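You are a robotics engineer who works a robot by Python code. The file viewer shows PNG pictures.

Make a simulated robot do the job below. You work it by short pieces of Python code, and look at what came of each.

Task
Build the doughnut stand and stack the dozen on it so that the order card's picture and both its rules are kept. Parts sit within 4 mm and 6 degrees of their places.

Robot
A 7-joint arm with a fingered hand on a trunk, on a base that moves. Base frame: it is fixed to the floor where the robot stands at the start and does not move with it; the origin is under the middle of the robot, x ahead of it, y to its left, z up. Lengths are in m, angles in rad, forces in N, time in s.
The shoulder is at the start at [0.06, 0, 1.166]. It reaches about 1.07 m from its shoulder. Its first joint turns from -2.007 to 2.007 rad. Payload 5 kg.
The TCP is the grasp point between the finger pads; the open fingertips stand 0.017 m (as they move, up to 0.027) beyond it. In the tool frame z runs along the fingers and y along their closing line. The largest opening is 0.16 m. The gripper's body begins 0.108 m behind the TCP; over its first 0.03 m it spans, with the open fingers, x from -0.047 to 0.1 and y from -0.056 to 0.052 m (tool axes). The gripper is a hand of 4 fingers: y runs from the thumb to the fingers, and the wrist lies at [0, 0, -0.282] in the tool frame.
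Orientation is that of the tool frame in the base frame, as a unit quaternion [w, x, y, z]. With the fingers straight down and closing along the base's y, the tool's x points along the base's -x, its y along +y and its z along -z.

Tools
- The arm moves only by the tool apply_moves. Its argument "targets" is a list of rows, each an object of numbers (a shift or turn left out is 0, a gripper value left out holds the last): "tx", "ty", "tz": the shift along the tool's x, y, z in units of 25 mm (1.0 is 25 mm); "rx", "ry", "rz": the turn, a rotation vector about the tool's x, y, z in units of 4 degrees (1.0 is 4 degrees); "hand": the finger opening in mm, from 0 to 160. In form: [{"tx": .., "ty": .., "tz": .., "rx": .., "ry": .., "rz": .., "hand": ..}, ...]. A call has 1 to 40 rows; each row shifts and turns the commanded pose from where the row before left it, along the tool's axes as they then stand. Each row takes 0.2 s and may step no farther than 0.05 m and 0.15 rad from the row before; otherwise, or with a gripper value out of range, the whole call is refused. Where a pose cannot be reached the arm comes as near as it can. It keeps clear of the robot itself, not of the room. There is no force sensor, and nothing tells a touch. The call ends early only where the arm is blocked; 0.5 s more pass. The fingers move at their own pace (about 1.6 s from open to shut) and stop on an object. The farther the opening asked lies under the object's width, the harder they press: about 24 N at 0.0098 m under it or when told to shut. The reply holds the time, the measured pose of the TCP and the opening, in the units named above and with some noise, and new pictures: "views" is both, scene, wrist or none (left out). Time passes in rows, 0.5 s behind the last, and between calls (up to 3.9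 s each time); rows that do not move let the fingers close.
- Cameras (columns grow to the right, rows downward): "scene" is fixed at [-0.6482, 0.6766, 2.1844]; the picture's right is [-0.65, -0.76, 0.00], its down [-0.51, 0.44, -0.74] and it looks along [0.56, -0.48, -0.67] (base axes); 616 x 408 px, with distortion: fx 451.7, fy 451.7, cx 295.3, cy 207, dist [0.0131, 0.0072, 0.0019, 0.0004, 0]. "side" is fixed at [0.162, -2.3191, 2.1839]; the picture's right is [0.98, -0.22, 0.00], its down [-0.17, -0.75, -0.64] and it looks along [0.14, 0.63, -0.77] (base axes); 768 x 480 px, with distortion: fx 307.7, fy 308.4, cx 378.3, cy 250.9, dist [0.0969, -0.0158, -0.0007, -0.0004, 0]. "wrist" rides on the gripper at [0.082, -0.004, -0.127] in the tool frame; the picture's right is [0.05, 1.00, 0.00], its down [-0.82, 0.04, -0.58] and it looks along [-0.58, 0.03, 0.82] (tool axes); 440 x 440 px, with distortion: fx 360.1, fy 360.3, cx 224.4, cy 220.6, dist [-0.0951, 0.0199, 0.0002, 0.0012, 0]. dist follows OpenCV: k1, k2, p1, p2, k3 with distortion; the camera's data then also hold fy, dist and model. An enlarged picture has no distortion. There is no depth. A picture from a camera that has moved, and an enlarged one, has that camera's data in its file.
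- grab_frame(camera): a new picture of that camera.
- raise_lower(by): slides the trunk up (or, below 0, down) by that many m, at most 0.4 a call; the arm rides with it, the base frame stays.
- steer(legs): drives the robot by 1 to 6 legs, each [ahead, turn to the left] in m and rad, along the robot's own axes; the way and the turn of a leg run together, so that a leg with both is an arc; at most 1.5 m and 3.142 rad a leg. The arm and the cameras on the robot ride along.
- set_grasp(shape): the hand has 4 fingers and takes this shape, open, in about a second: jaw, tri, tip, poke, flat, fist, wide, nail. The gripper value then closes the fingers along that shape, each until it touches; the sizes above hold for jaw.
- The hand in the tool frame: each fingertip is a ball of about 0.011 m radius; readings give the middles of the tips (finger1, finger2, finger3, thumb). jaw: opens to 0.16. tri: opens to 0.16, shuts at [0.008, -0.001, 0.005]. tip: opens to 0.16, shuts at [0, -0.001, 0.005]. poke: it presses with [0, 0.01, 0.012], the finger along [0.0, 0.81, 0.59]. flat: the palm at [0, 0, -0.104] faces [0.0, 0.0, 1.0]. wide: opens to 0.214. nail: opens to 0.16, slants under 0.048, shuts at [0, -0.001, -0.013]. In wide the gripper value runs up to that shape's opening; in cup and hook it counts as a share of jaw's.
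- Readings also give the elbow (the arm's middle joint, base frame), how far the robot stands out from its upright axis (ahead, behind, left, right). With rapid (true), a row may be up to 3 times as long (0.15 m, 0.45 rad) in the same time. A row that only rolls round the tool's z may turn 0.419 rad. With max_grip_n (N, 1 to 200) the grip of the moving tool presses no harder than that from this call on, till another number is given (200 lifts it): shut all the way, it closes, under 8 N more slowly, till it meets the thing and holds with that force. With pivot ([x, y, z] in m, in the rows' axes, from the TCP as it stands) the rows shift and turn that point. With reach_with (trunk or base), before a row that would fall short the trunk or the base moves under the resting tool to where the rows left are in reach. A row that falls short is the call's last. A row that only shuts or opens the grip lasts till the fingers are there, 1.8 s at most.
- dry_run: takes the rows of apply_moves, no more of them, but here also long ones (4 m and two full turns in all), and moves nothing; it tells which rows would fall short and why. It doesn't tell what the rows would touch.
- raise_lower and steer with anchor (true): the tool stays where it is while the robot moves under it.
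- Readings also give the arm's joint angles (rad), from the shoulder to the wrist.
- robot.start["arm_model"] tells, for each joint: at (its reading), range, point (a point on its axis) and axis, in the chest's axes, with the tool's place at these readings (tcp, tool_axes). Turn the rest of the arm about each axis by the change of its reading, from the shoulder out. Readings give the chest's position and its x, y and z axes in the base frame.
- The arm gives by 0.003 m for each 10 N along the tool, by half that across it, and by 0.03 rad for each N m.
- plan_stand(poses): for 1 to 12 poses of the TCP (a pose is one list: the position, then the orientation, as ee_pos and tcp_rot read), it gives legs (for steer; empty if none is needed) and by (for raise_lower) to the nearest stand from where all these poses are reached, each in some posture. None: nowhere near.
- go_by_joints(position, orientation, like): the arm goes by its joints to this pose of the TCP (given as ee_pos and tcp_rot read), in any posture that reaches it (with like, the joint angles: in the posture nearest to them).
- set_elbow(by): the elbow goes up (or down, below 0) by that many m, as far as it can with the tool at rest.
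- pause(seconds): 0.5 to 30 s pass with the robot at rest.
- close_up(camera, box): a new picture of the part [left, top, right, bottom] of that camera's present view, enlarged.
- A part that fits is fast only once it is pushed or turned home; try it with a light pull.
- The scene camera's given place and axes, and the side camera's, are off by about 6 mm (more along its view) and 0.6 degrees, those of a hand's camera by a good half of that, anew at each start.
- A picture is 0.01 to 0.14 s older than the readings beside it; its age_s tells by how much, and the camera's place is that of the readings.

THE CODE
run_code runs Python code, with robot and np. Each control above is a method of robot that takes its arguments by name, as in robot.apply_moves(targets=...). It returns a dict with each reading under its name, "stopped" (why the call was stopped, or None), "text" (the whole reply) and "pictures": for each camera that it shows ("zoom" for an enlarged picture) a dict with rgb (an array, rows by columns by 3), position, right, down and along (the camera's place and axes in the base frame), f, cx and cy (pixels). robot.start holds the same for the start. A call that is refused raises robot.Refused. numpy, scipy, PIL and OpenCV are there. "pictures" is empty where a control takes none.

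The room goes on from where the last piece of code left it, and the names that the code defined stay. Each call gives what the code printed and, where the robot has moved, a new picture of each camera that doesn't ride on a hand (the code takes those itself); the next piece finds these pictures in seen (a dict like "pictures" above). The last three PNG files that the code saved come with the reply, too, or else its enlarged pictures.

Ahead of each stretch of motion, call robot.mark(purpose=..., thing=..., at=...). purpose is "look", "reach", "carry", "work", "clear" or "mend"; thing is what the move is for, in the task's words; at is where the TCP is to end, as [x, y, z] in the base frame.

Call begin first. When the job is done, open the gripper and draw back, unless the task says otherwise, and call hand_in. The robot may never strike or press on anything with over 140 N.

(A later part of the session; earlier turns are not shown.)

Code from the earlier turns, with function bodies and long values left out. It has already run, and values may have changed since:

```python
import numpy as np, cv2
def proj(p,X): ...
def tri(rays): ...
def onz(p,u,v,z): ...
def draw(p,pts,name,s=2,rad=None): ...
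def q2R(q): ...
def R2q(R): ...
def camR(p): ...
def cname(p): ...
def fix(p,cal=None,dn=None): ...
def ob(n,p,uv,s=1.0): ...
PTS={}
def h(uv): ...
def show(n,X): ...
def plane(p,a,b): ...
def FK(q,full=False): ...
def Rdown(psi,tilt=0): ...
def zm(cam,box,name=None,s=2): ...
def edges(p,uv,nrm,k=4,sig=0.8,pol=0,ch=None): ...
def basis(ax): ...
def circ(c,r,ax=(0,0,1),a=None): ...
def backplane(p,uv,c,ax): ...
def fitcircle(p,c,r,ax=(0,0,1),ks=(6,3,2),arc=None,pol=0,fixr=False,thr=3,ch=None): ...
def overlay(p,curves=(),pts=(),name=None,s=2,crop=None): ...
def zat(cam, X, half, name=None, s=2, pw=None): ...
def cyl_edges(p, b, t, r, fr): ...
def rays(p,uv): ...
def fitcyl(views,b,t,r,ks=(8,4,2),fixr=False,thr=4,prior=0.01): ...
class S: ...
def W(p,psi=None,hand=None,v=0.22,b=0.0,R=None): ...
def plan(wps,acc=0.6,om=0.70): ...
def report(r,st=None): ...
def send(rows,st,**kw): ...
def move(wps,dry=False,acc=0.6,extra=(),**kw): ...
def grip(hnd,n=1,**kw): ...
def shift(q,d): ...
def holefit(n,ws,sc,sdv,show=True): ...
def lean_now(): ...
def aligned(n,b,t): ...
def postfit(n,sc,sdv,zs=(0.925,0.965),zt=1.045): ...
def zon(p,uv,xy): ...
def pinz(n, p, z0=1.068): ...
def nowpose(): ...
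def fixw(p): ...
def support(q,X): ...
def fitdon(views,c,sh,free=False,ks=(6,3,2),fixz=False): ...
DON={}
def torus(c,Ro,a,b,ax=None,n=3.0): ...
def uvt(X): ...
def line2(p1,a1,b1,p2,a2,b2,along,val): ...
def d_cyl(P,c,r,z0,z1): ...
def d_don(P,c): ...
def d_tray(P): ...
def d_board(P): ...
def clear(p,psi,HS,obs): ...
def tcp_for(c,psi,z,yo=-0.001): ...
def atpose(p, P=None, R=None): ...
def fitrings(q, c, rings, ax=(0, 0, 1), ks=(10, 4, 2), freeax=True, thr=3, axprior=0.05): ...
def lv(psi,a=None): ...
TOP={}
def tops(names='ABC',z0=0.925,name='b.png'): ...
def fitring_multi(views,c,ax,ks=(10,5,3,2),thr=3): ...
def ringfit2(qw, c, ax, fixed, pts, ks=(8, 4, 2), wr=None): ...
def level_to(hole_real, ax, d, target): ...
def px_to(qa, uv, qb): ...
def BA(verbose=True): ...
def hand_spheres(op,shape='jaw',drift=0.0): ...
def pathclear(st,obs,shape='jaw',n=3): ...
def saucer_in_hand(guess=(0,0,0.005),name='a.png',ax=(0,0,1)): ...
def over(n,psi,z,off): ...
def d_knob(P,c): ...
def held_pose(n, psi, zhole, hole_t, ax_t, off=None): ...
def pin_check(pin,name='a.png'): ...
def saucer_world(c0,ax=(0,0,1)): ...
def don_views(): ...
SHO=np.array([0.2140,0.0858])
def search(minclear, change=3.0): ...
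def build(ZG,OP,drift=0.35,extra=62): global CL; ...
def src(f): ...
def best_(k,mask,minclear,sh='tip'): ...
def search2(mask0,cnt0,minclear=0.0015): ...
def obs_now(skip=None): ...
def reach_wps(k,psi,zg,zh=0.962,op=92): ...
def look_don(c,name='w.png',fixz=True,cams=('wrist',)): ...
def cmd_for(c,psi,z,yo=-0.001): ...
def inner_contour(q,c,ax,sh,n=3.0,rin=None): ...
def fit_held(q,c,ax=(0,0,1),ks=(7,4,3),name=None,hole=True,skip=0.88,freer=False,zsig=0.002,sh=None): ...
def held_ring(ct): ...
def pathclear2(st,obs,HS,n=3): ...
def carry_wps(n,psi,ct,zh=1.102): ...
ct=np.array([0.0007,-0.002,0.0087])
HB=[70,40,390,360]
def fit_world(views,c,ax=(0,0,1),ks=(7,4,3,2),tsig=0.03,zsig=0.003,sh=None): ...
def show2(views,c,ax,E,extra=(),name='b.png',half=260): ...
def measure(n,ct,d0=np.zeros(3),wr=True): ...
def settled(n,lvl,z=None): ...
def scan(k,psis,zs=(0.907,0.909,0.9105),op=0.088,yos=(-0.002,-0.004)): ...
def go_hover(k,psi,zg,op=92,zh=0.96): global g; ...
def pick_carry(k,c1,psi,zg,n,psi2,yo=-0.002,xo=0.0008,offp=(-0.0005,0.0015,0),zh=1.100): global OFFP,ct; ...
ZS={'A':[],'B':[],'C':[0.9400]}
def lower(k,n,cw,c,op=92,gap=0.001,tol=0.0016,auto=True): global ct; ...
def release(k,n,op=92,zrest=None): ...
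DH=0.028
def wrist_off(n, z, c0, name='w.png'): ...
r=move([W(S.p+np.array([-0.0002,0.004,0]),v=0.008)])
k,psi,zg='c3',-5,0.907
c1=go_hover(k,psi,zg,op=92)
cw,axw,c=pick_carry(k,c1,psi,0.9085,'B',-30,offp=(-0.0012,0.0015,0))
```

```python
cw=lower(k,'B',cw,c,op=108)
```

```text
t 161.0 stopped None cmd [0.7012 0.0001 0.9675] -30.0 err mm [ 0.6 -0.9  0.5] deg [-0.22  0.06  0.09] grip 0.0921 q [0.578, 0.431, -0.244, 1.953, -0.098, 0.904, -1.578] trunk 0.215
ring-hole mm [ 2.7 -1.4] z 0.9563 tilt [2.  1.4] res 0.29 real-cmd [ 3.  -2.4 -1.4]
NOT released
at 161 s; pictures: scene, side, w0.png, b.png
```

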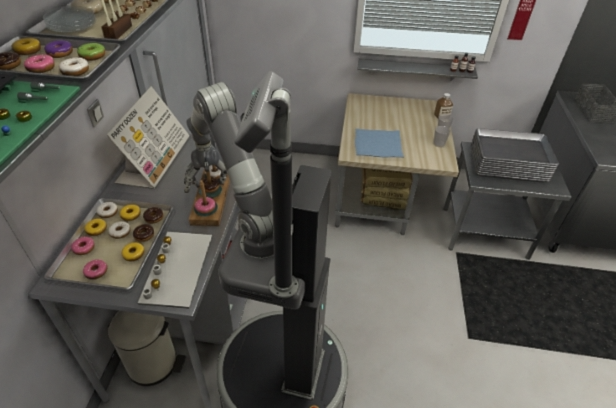

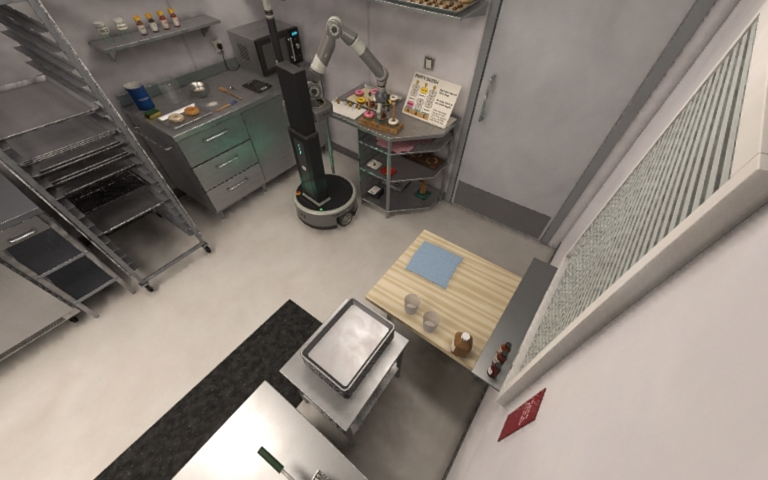

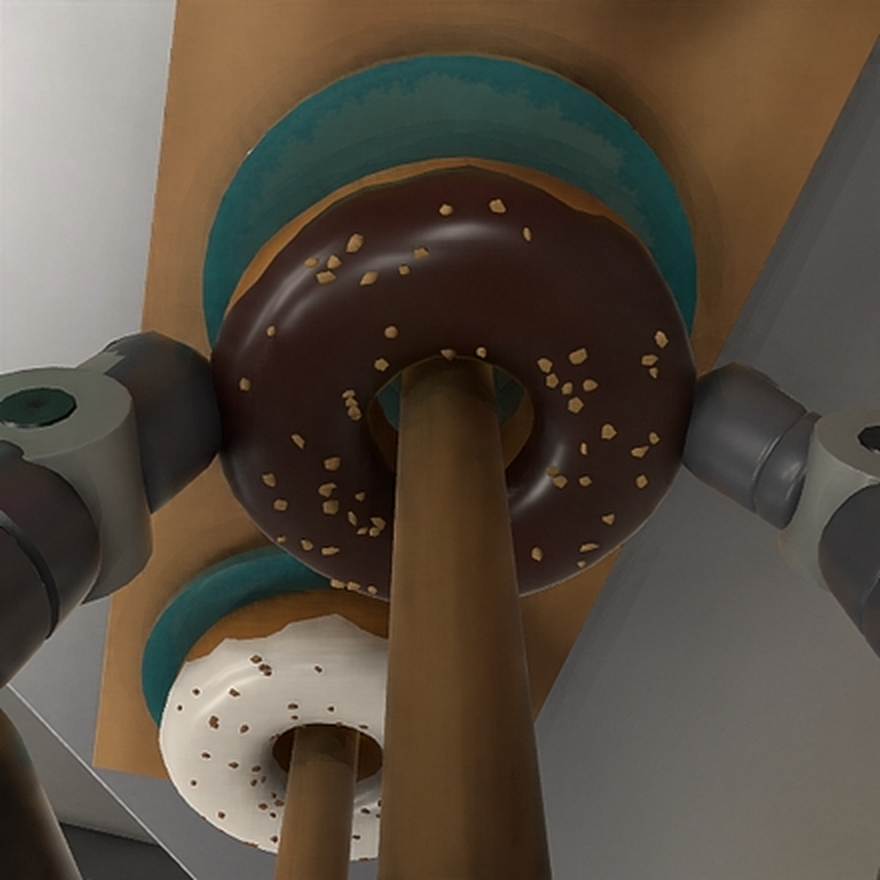

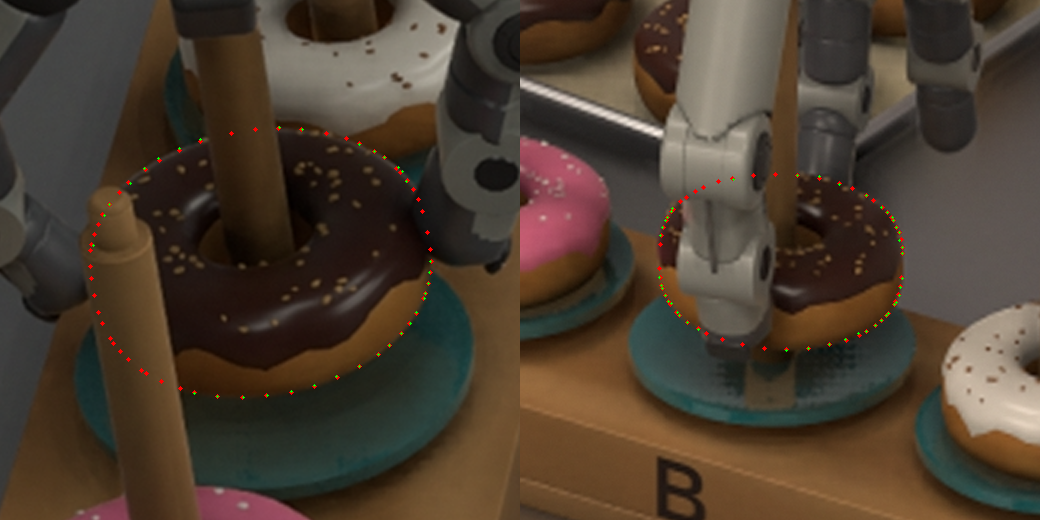

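```python
DOFF={'A':np.array([0.0019,-0.0013,0]),'B':np.array([0.003,-0.0024,0]),'C':np.array([0.0021,-0.0018,0])}
def recentre(k,n,cw,op=108,tol=0.0016,dz=0.0,gain=0.9):
    d=cw-(S.p+S.R@ct)
    r=move([W(S.p+np.r_[(PTS[n]-cw)[:2]*gain,dz],v=0.01)])
    zm('wrist',HB,'w0.png'); cw2,axw,_=measure(n,ct,d,wr=False); e=np.linalg.norm((cw2-PTS[n])[:2])
    if e<tol: return release(k,n,op,(ZS[n][-1]+DH) if ZS[n] else 0.940)
    print('NOT released'); return cw2
cw=recentre(k,'B',cw)
```

```text
t 161.7 stopped None cmd [0.6987 0.0014 0.9675] -30.0 err mm [-0.3 -2.  -0.4] deg [-0.22  0.06  0.09] grip 0.0921 q [0.574, 0.422, -0.246, 1.965, -0.098, 0.899, -1.574] trunk 0.215
ring-hole mm [-0.9 -0.1] z 0.9569 tilt [1.6 1.1] res 0.38 real-cmd [ 1.9 -2.4 -0.8]
t 163.2 stopped None cmd [0.6987 0.0014 0.9675] -30.0 err mm [ 0.1 -1.9 -0.1] deg [-0.22  0.06  0.09] grip 0.1086 q [0.574, 0.422, -0.246, 1.965, -0.098, 0.899, -1.574] trunk 0.215
tips [[0.0297, 0.1223, -0.0133], [-0.0008, 0.0634, 0.007], [-0.0296, 0.1238, -0.0149], [-0.0007, -0.0664, 0.004]]
settled B 1 mm [-0.  -1.4] z 0.9401 tilt [ 1.6 -0.1] res 0.31
at 163 s; pictures: scene, side, w0.png, w.png, b.png
```

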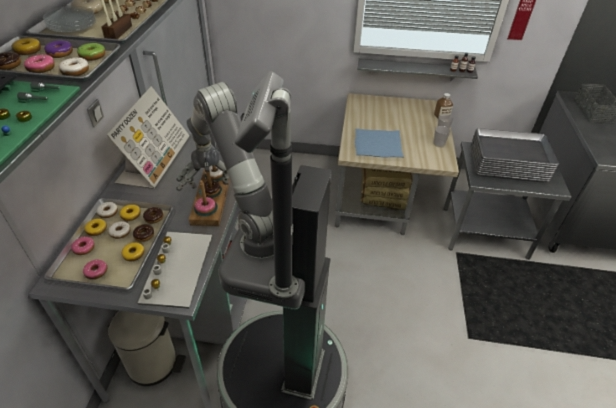

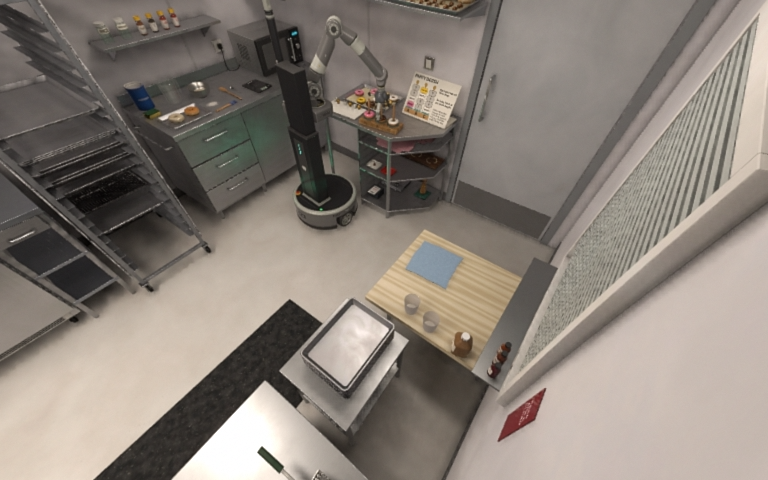

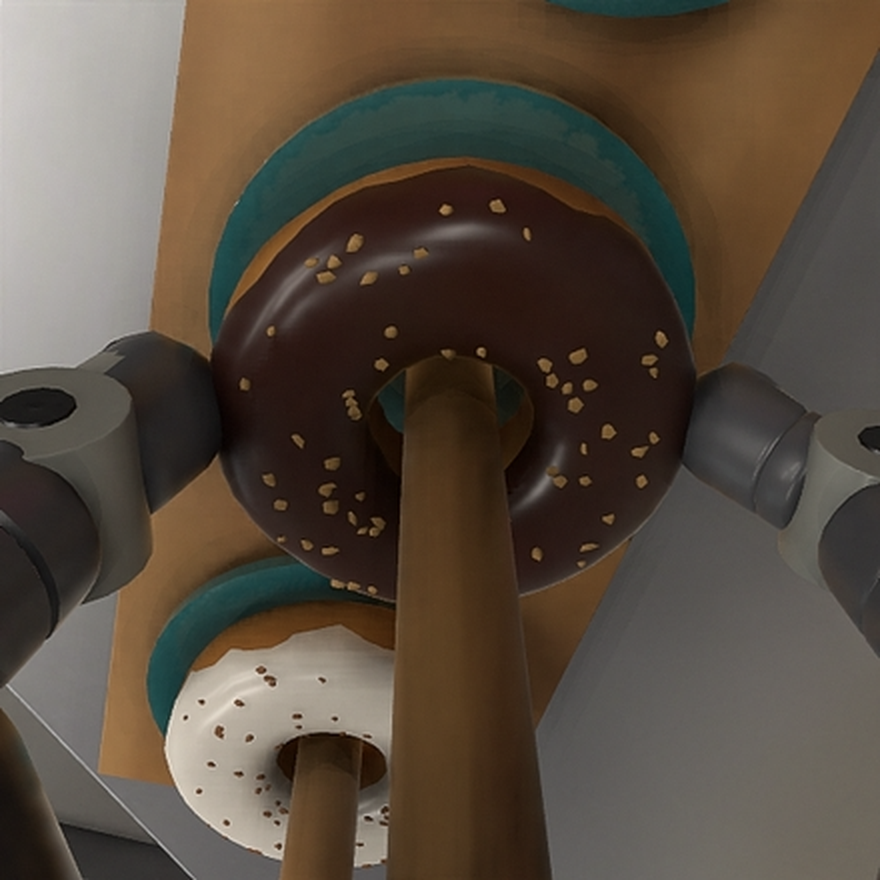

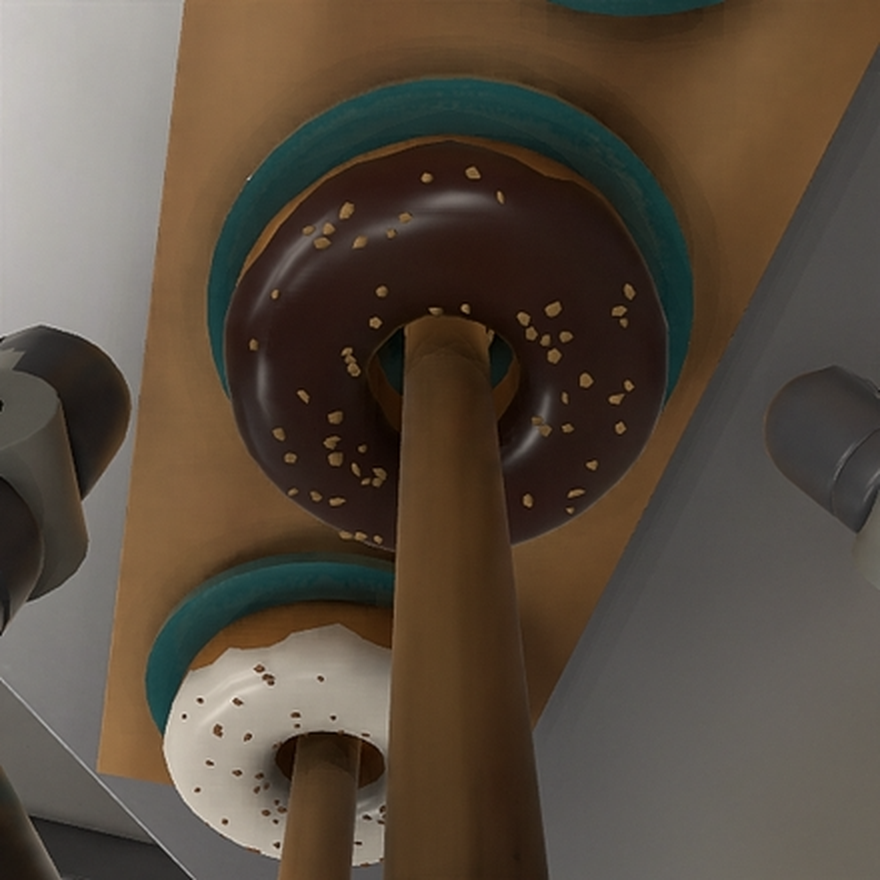

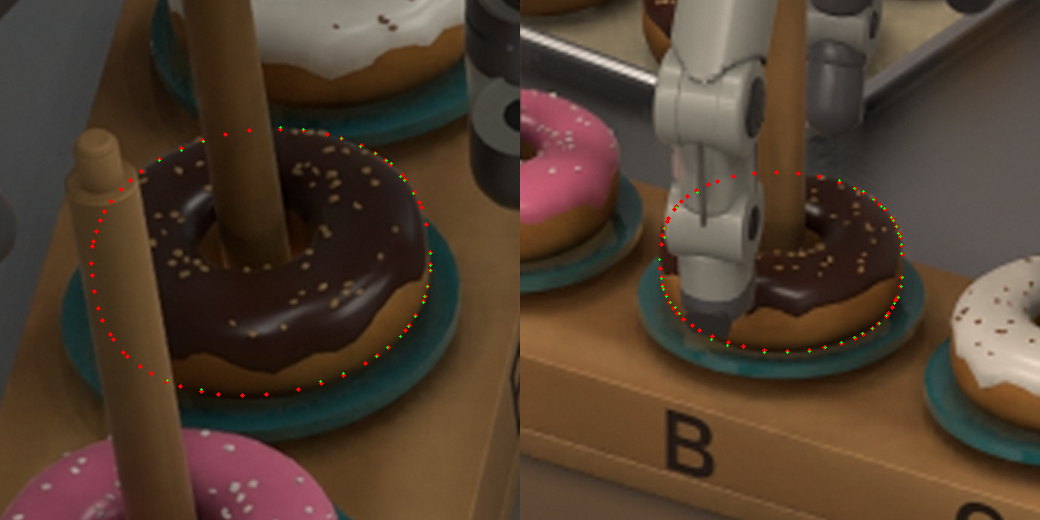

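```python
def best_psi(k,pref,zg=0.907,op=0.092,rng=range(-100,100,2),want=0.007):
    o=obs_now(k); out=[]
    az=np.degrees(np.arctan2(*(DON[k][:2]-SHO)[::-1]))
    for psi in rng:
        if psi>az+62: continue
        p=cmd_for(DON[k],psi,zg,-0.002)
        a=clear(p,psi,hand_spheres(op,'tip'),o); b=clear(p,psi,hand_spheres(0.074,'tip',0.5),o)
        cl=min(a[0],b[0]+0.002); out.append((abs(psi-pref)/60+max(want-cl,0)*500,psi,round(a[0]*1e3,1),a[1],round(b[0]*1e3,1),b[1]))
    out.sort(); print(k,[x[1:] for x in out[:4]]); return out[0][1]
k,zg='p3',0.907
psi=best_psi(k,-35)
```

```text
p3 [(-40, 9.4, 'tray', 6.1, 'tray'), (-42, 12.6, 'tray', 9.2, 'tray'), (-44, 16.1, 'tray', 12.3, 'tray'), (-46, 19.6, 'tray', 15.5, 'tray')]
at 163 s; pictures: none, as the robot has not moved
```

```python
psi=-42
c1=go_hover(k,psi,zg,op=92)
```

```text
20 rows, clear (0.02148392688213935, 'postA') (0.04128169383363465, 'p')
t 167.8 stopped None cmd [0.6274 0.5458 0.96  ] -42.0 err mm [-2.   0.2 -0.4] deg [-0.11  0.04  0.31] grip 0.0926 q [-0.225, 0.686, 0.01, 1.511, -0.309, 1.107, -0.295] trunk 0.215
[[0.0302, 0.1219, -0.0128], [0.0008, 0.0554, 0.0073], [-0.0295, 0.1258, -0.0154], [0.0, -0.0588, 0.0041]]
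seen (cmd frame) [0.6249 0.5458 0.9009] vs map [0.1 1.7 2.9] tilt [ 2.2 -1. ] res 0.45 in tool [ 1.9 -1.7 59.1]
at 168 s; pictures: scene, side, w.png
```

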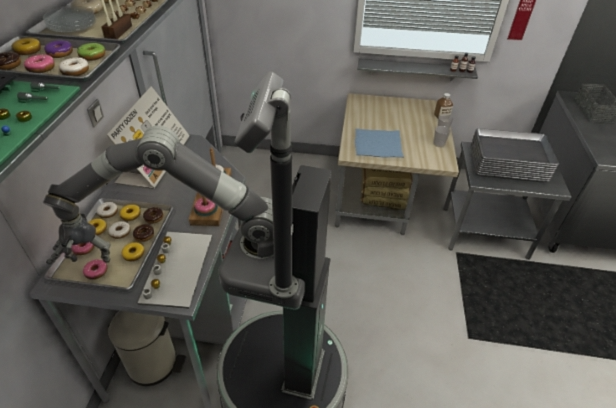

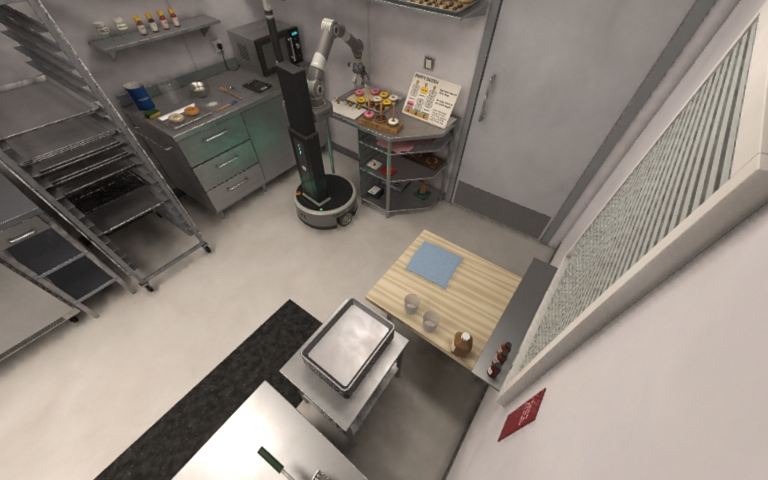

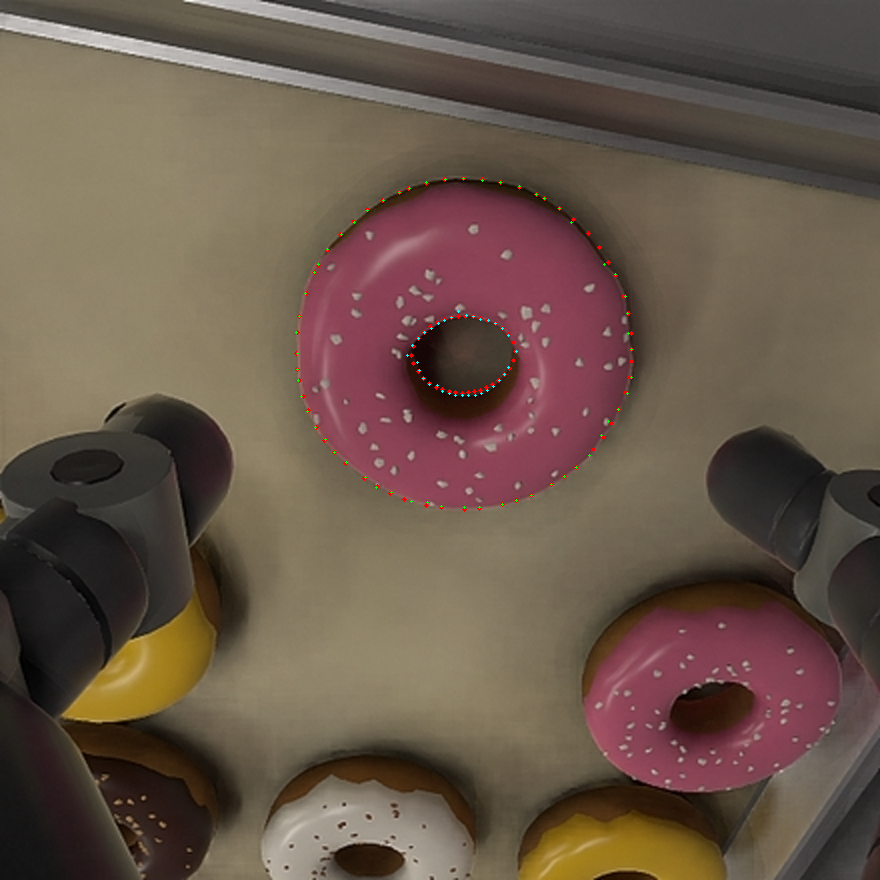

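```python
def norm_z(c1,z=0.8993):
    cam=S.p+S.R@np.array([0.082,-0.004,-0.127]); return cam+(c1-cam)*(z-cam[2])/(c1[2]-cam[2])
DOFF['B']=np.array([0.0025,-0.0023,0])
def lower(k,n,cw,c,op=104,gap=0.002,tol=0.0018,auto=True):
    global ct
    ct=S.R.T@(c-S.p); d=DOFF[n]+[0,0,-0.0007]
    xy=(PTS[n]-d-S.R@ct)[:2]; zrest=(ZS[n][-1]+DH) if ZS[n] else 0.940
    z=max(0.9675,zrest+gap+ct[2]+0.0005)
    w=[W(np.r_[xy,S.p[2]-0.012],v=0.07,b=0.004)]
    if z<1.035: w.append(W(np.r_[xy,1.05],v=0.10))
    w+=[W(np.r_[xy,z+0.006],v=0.14),W(np.r_[xy,z],v=0.04)]
    r=move(w,acc=0.5)
    zm('wrist',HB,'w0.png')
    cw2,axw,_=measure(n,ct,d,wr=False); e=np.linalg.norm((cw2-PTS[n])[:2])
    if auto and e<tol: return release(k,n,op,zrest)
    print('NOT released'); return cw2
for n in 'AB': TOP[n]=np.r_[PTS[n][:2],1.066]
ZS['B']=[0.940]
cw,axw,c=pick_carry(k,norm_z(c1),psi,zg,'B',-30,xo=0.0002,offp=-DOFF['B'])
```

```text
18 carry rows, clear (0.0125, 'postB')
t 170.5 stopped None cmd [0.6269 0.5467 0.907 ] -42.0 err mm [-0.4 -0.2 -0.3] deg [-0.11  0.04  0.31] grip 0.0725 q [-0.222, 0.763, 0.014, 1.529, -0.278, 0.995, -0.258] trunk 0.215
[[0.0297, 0.1063, -0.0009], [-0.0001, 0.0445, 0.005], [-0.0301, 0.113, -0.0053], [-0.0003, -0.0517, 0.0034]]
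t 174.5 stopped None cmd [0.6993 0.0037 1.1   ] -30.0 err mm [0.2 1.5 2.3] deg [-0.11  0.03 -0.13] grip 0.0723 q [0.546, 0.234, -0.262, 1.833, -0.29, 1.274, -1.621] trunk 0.215
[[0.0295, 0.0995, 0.0034], [-0.0001, 0.0445, 0.005], [-0.0305, 0.0935, 0.0045], [-0.0003, -0.0517, 0.0034]]
tool c [ 1.2 -1.8  8.2] ax deg [-1.6 -0.2] 0.49
ring-hole mm [-1.3  2.8] z 1.0931 tilt [-0.4 -0. ] res 0.43 real-cmd [ 1.9 -0.1  1.3]
at 175 s; pictures: scene, side, w.png, b.png
```

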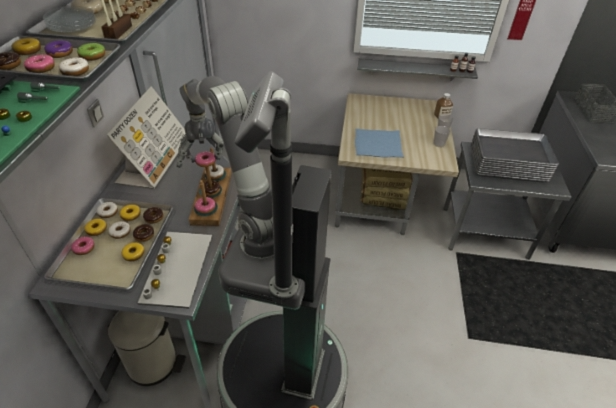

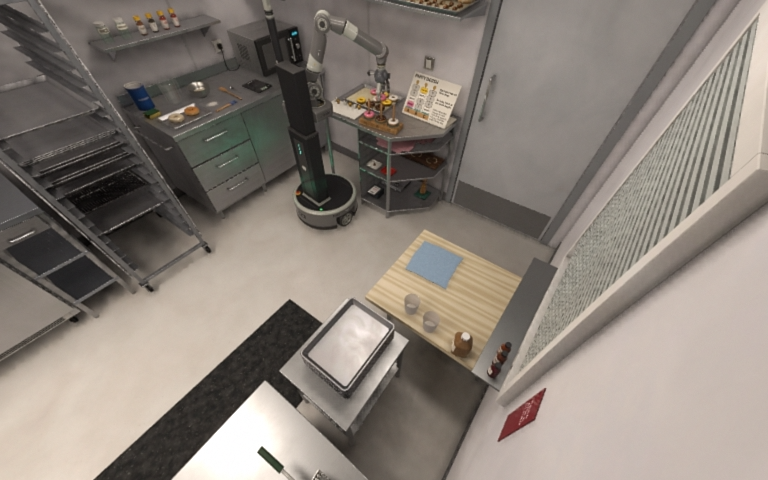

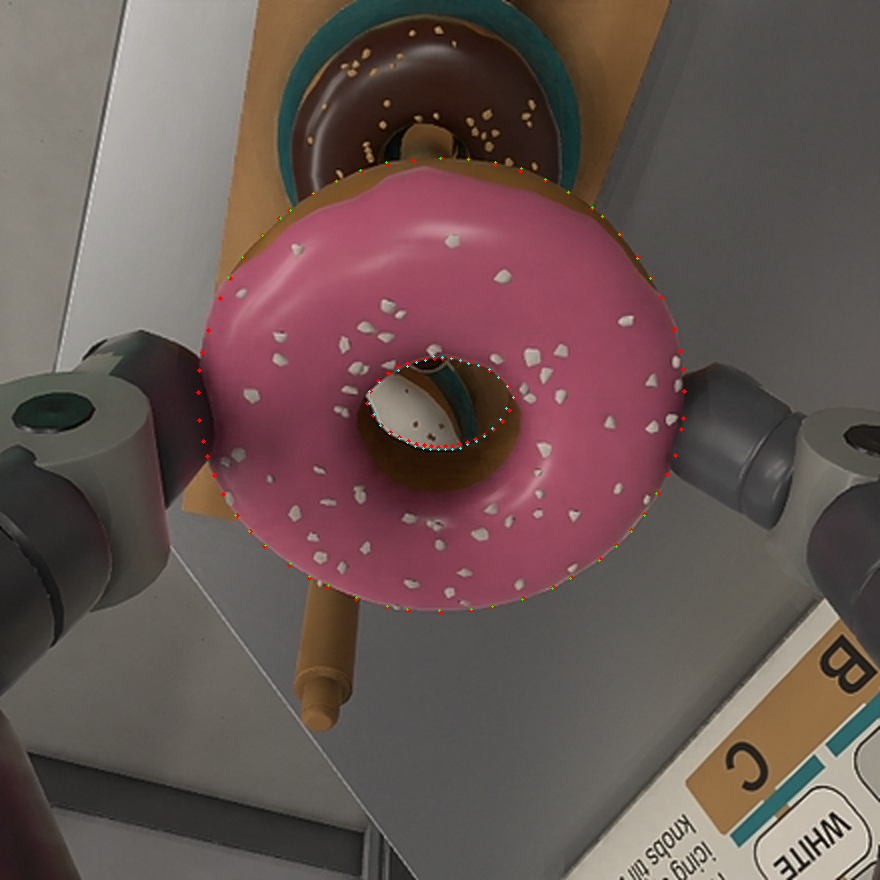

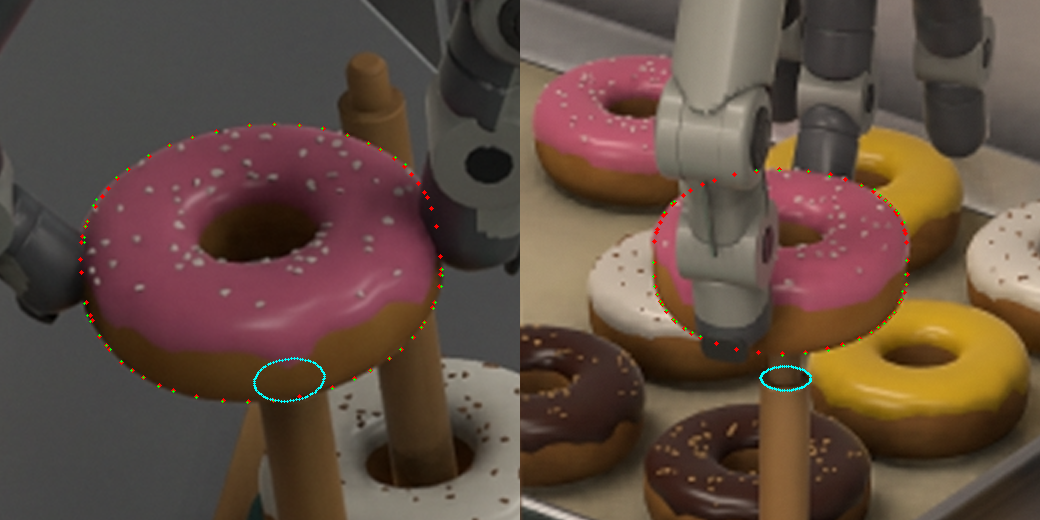

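```python
def lower(k,n,cw,c,op=104,gap=0.002,tol=0.0018,auto=True,wh=0.4):
    global ct
    ct=S.R.T@(c-S.p); d=DOFF[n]*(1-wh)+wh*(cw-c); d[2]=-0.0007
    xy=(PTS[n]-d-S.R@ct)[:2]; zrest=(ZS[n][-1]+DH) if ZS[n] else 0.940
    z=max(0.9675,zrest+gap+ct[2]+0.0005)
    w=[W(np.r_[xy,S.p[2]-0.012],v=0.07,b=0.004)]
    if z<1.035: w.append(W(np.r_[xy,1.05],v=0.10))
    w+=[W(np.r_[xy,z+0.006],v=0.14),W(np.r_[xy,z],v=0.04)]
    r=move(w,acc=0.5)
    zm('wrist',HB,'w0.png')
    cw2,axw,_=measure(n,ct,d,wr=False); e=np.linalg.norm((cw2-PTS[n])[:2])
    if auto and e<tol: return release(k,n,op,zrest)
    print('NOT released'); return cw2
cw=lower(k,'B',cw,c)
```

```text
t 176.4 stopped None cmd [0.7003 0.0022 0.9787] -30.0 err mm [ 0.8 -0.   1.7] deg [-0.22  0.06 -0.13] grip 0.0723 q [0.578, 0.401, -0.237, 1.953, -0.124, 0.932, -1.564] trunk 0.215
ring-hole mm [ 1.  -0.4] z 0.97 tilt [-0.4 -0.4] res 0.3 real-cmd [ 3.3 -1.8 -0.5]
t 177.9 stopped None cmd [0.7003 0.0022 0.9787] -30.0 err mm [ 1.  -0.1  1.5] deg [-0.22  0.06 -0.13] grip 0.1029 q [0.579, 0.403, -0.237, 1.953, -0.124, 0.93, -1.564] trunk 0.215
tips [[0.0301, 0.1198, -0.0111], [-0.0001, 0.0624, 0.0059], [-0.0298, 0.1237, -0.0145], [-0.0001, -0.0647, 0.0041]]
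settled B 2 mm [ 1.6 -0.1] z 0.9684 tilt [-1.   0.1] res 0.35
at 178 s; pictures: scene, side, w0.png, w.png, b.png
```

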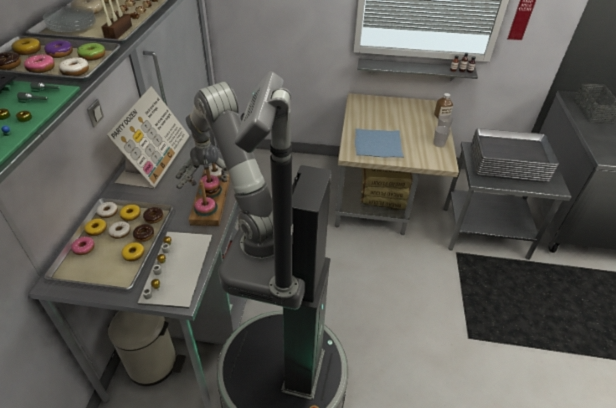

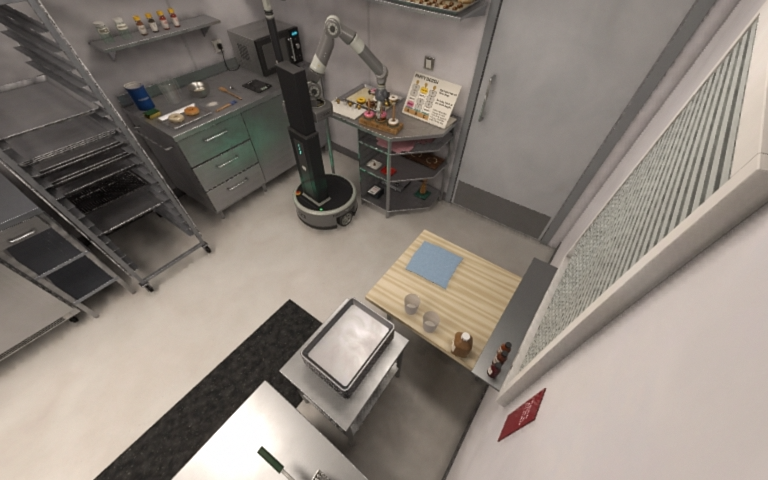

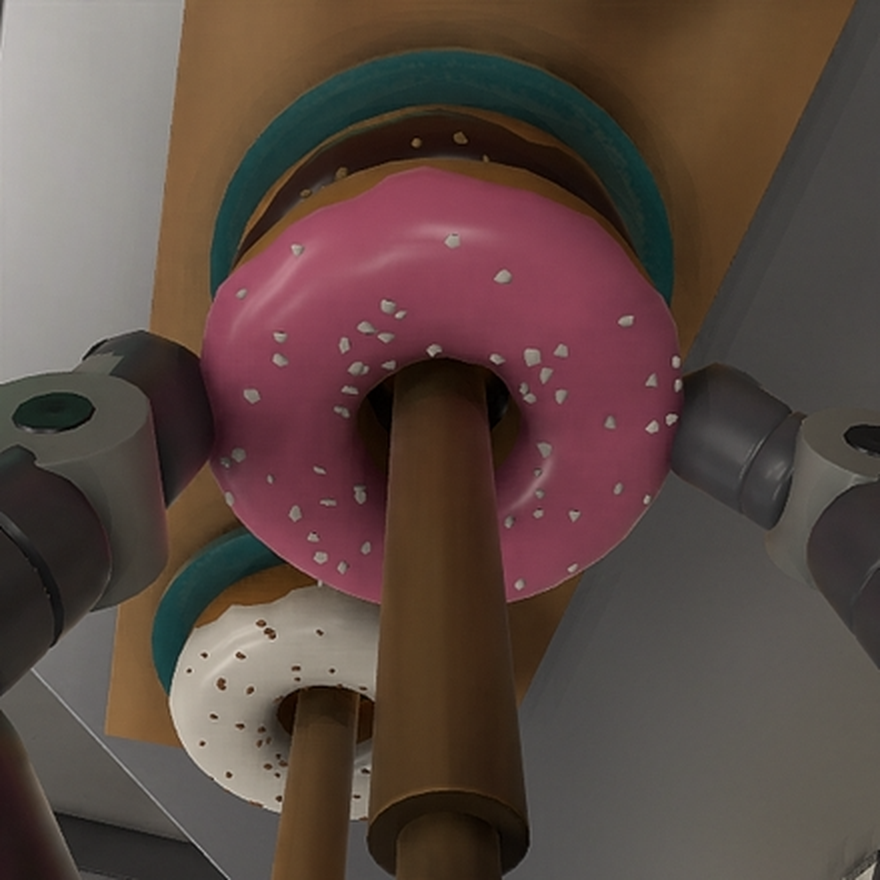

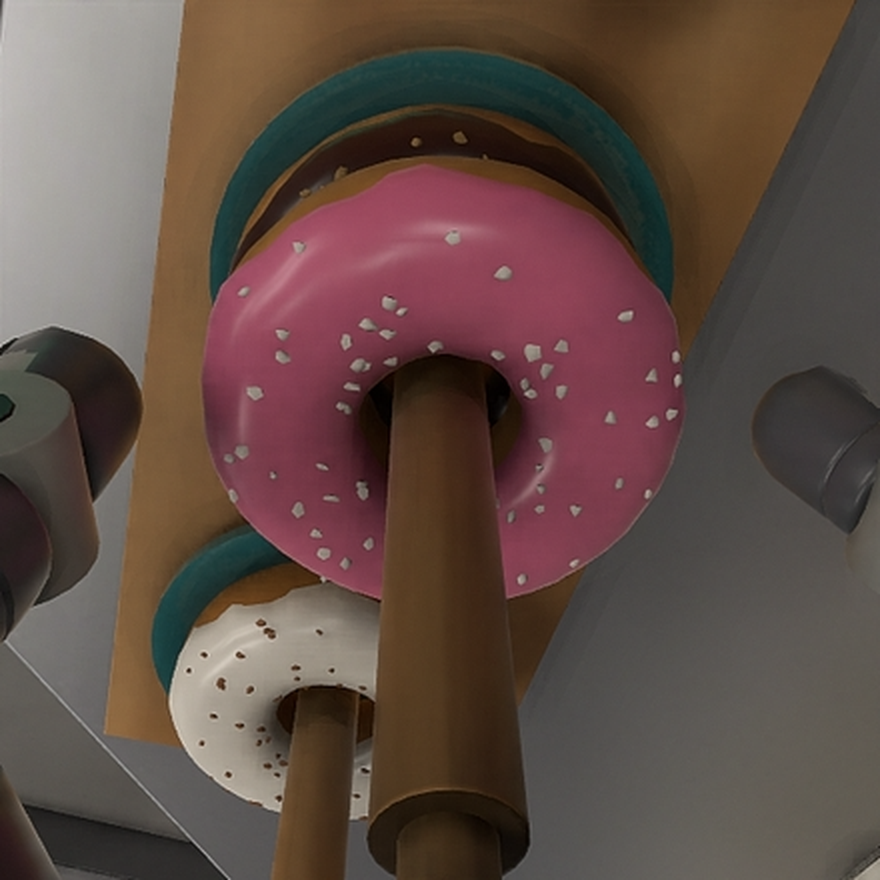

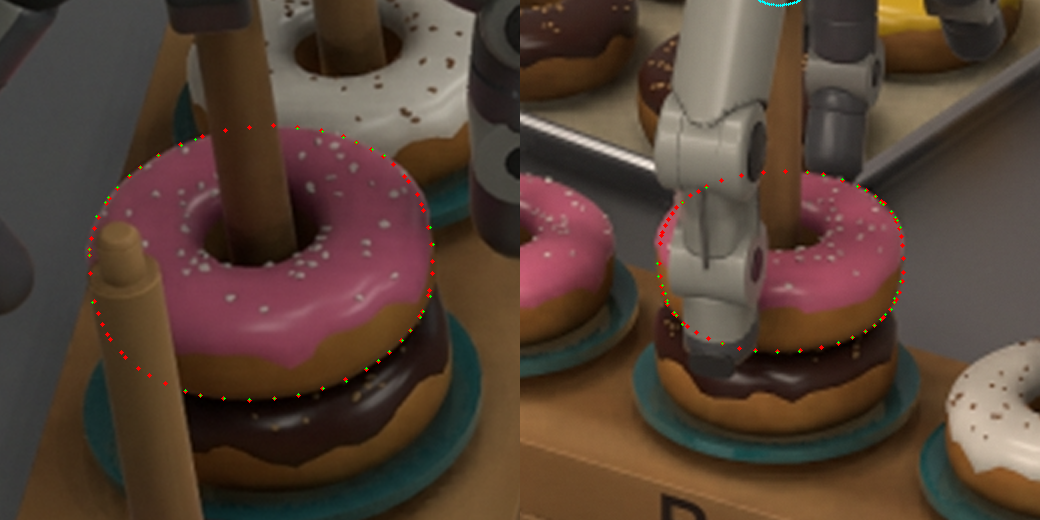

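```python
DOFF['B']=np.array([0.0031,-0.002,0])
k,zg='y3',0.907
psi=best_psi(k,-20)
c1=go_hover(k,psi,zg,op=92)
```

```text
y3 [(6, 7.9, 'tray', 12.2, 'tray'), (8, 8.3, 'c2', 12.2, 'c2'), (4, 6.5, 'tray', 11.1, 'tray'), (10, 6.5, 'c2', 10.8, 'c2')]
17 rows, clear (0.026915138512878058, 'postA') (0.0385835311301533, 'p')
t 181.7 stopped None cmd [0.6176 0.4042 0.96  ] 6.0 err mm [-1.   2.2 -0.5] deg [-0.23  0.1   0.07] grip 0.0924 q [0.033, 0.473, 0.11, 1.89, -0.311, 0.916, -1.194] trunk 0.215
[[0.0296, 0.1225, -0.0118], [-0.0003, 0.0559, 0.0062], [-0.0302, 0.1248, -0.0161], [0.0003, -0.0586, 0.0035]]
seen (cmd frame) [0.6142 0.4016 0.898 ] vs map [-1.5 -0.6  0. ] tilt [0.4 0.6] res 0.4 in tool [ 3.6 -2.2 62. ]
at 182 s; pictures: scene, side, w.png
```

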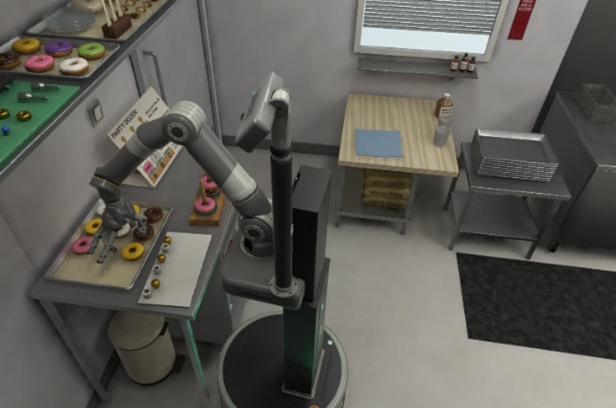

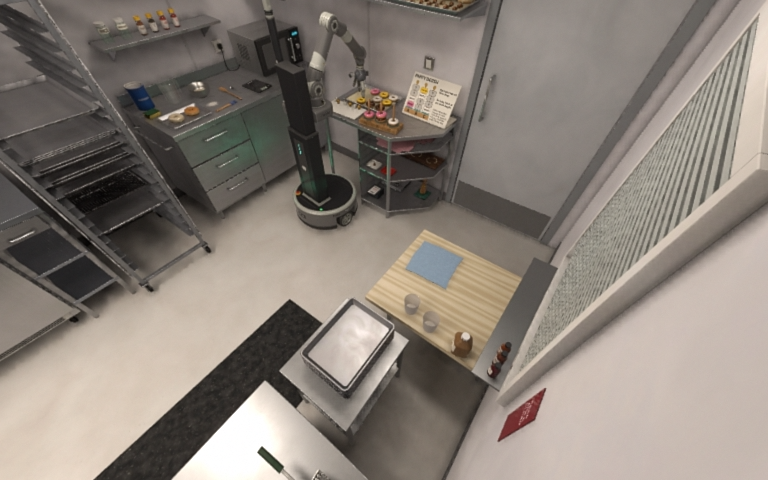

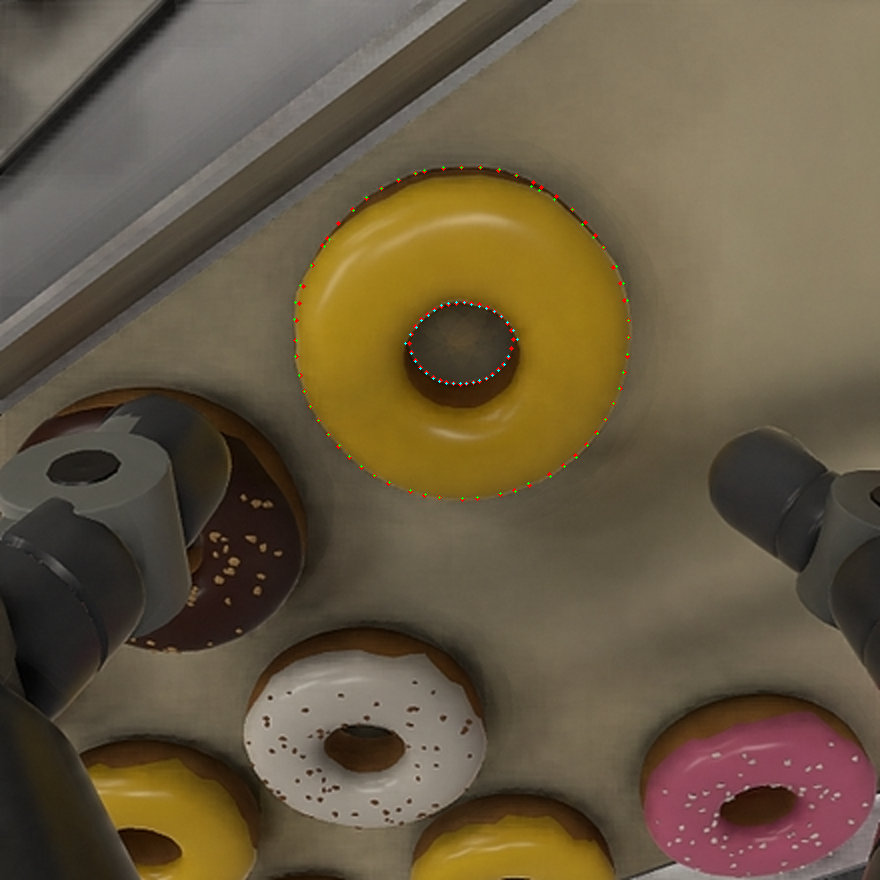

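```python
cw,axw,c=pick_carry(k,c1,psi,zg,'C',-15,xo=0.0005,offp=-DOFF['C']+[0,-0.0005,0])
```

```text
17 carry rows, clear (0.013, 'postC')
t 184.6 stopped None cmd [0.6145 0.4037 0.907 ] 6.0 err mm [-2.4 -1.2  0.3] deg [-0.12  0.11  0.07] grip 0.0718 q [0.026, 0.555, 0.105, 1.925, -0.288, 0.777, -1.136] trunk 0.215
[[0.0303, 0.1093, -0.0012], [0.0009, 0.0464, 0.0057], [-0.0301, 0.1118, -0.005], [0.0005, -0.0498, 0.0034]]
t 188.6 stopped None cmd [ 0.7803 -0.0712  1.1   ] -15.0 err mm [-0.3  2.4 -0.3] deg [ 0.11 -0.01 -0.06] grip 0.0717 q [0.719, 0.471, -0.22, 1.499, -0.291, 1.4, -2.054] trunk 0.215
[[0.0297, 0.0974, 0.0052], [0.0009, 0.0464, 0.0057], [-0.0313, 0.0947, 0.0046], [-0.0003, -0.0489, 0.0042]]
tool c [-1.4 -1.2 10.1] ax deg [-0.5  0.4] 0.32
ring-hole mm [1.2 2.4] z 1.0892 tilt [-0.1 -0. ] res 0.25 real-cmd [ 1.4  0.6 -0.7]
at 189 s; pictures: scene, side, w.png, b.png
```

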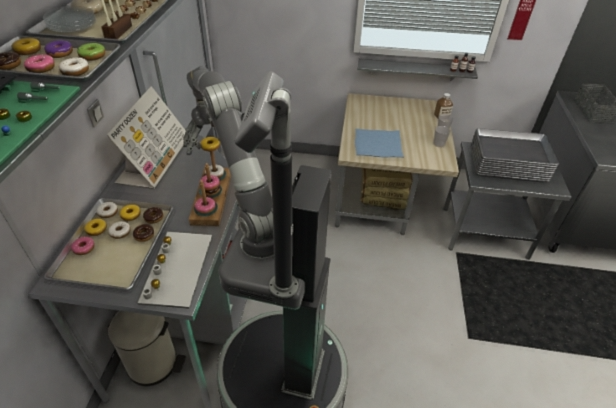

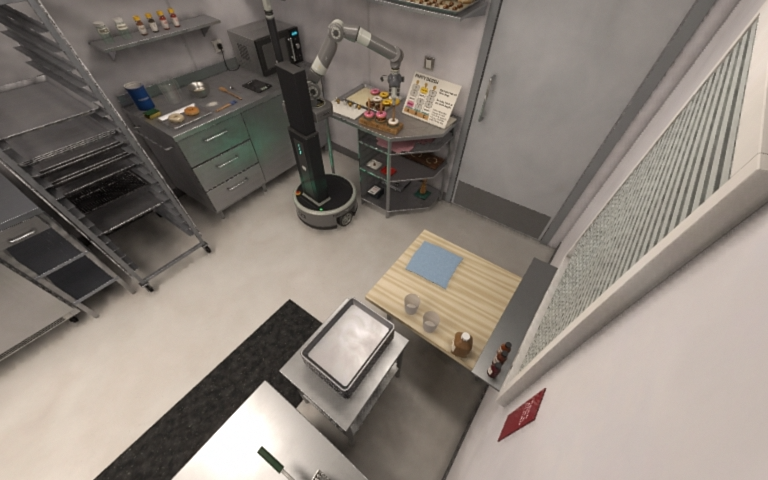

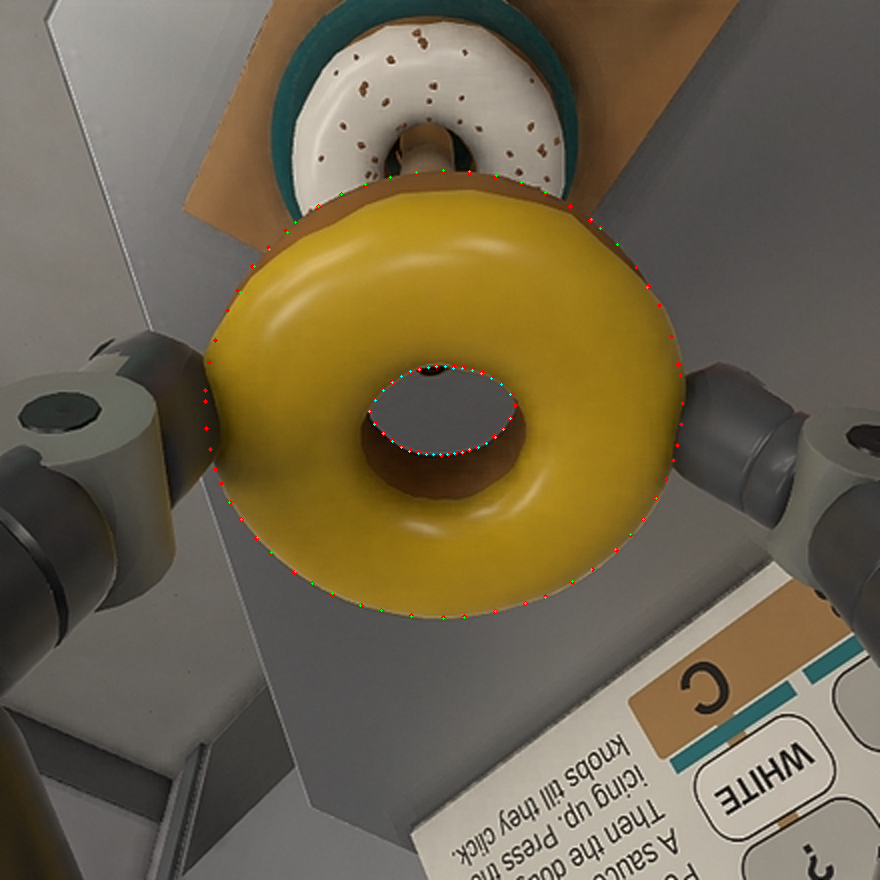

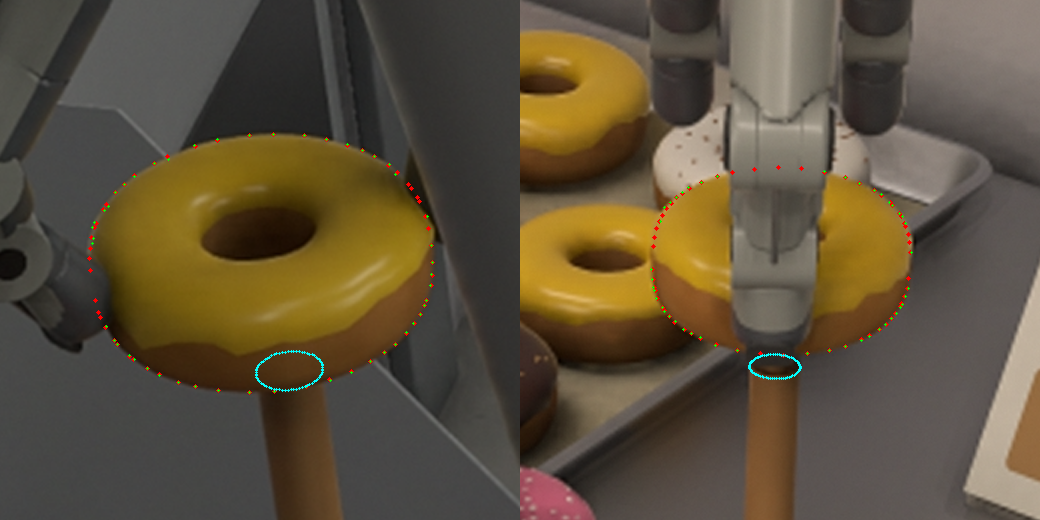

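```python
cw=lower(k,'C',cw,c)
```

```text
t 190.5 stopped None cmd [ 0.7787 -0.0721  0.9806] -15.0 err mm [-0.6  0.2  1.2] deg [ 0.    0.   -0.06] grip 0.0717 q [0.74, 0.593, -0.192, 1.627, -0.164, 1.093, -1.972] trunk 0.215
ring-hole mm [-0.5  1.3] z 0.9705 tilt [-0.2  0. ] res 0.31 real-cmd [ 1.4  0.5 -0. ]
t 192.2 stopped None cmd [ 0.7787 -0.0721  0.9806] -15.0 err mm [-0.6  0.2  1.7] deg [ 0.    0.   -0.06] grip 0.1032 q [0.74, 0.592, -0.192, 1.628, -0.164, 1.093, -1.974] trunk 0.215
tips [[0.0295, 0.1213, -0.0118], [0.0003, 0.062, 0.007], [-0.0299, 0.1245, -0.0138], [0.0001, -0.0639, 0.0041]]
settled C 2 mm [-1.4  1.7] z 0.9687 tilt [-0.4 -0.3] res 0.32
at 192 s; pictures: scene, side, w0.png, w.png, b.png
```

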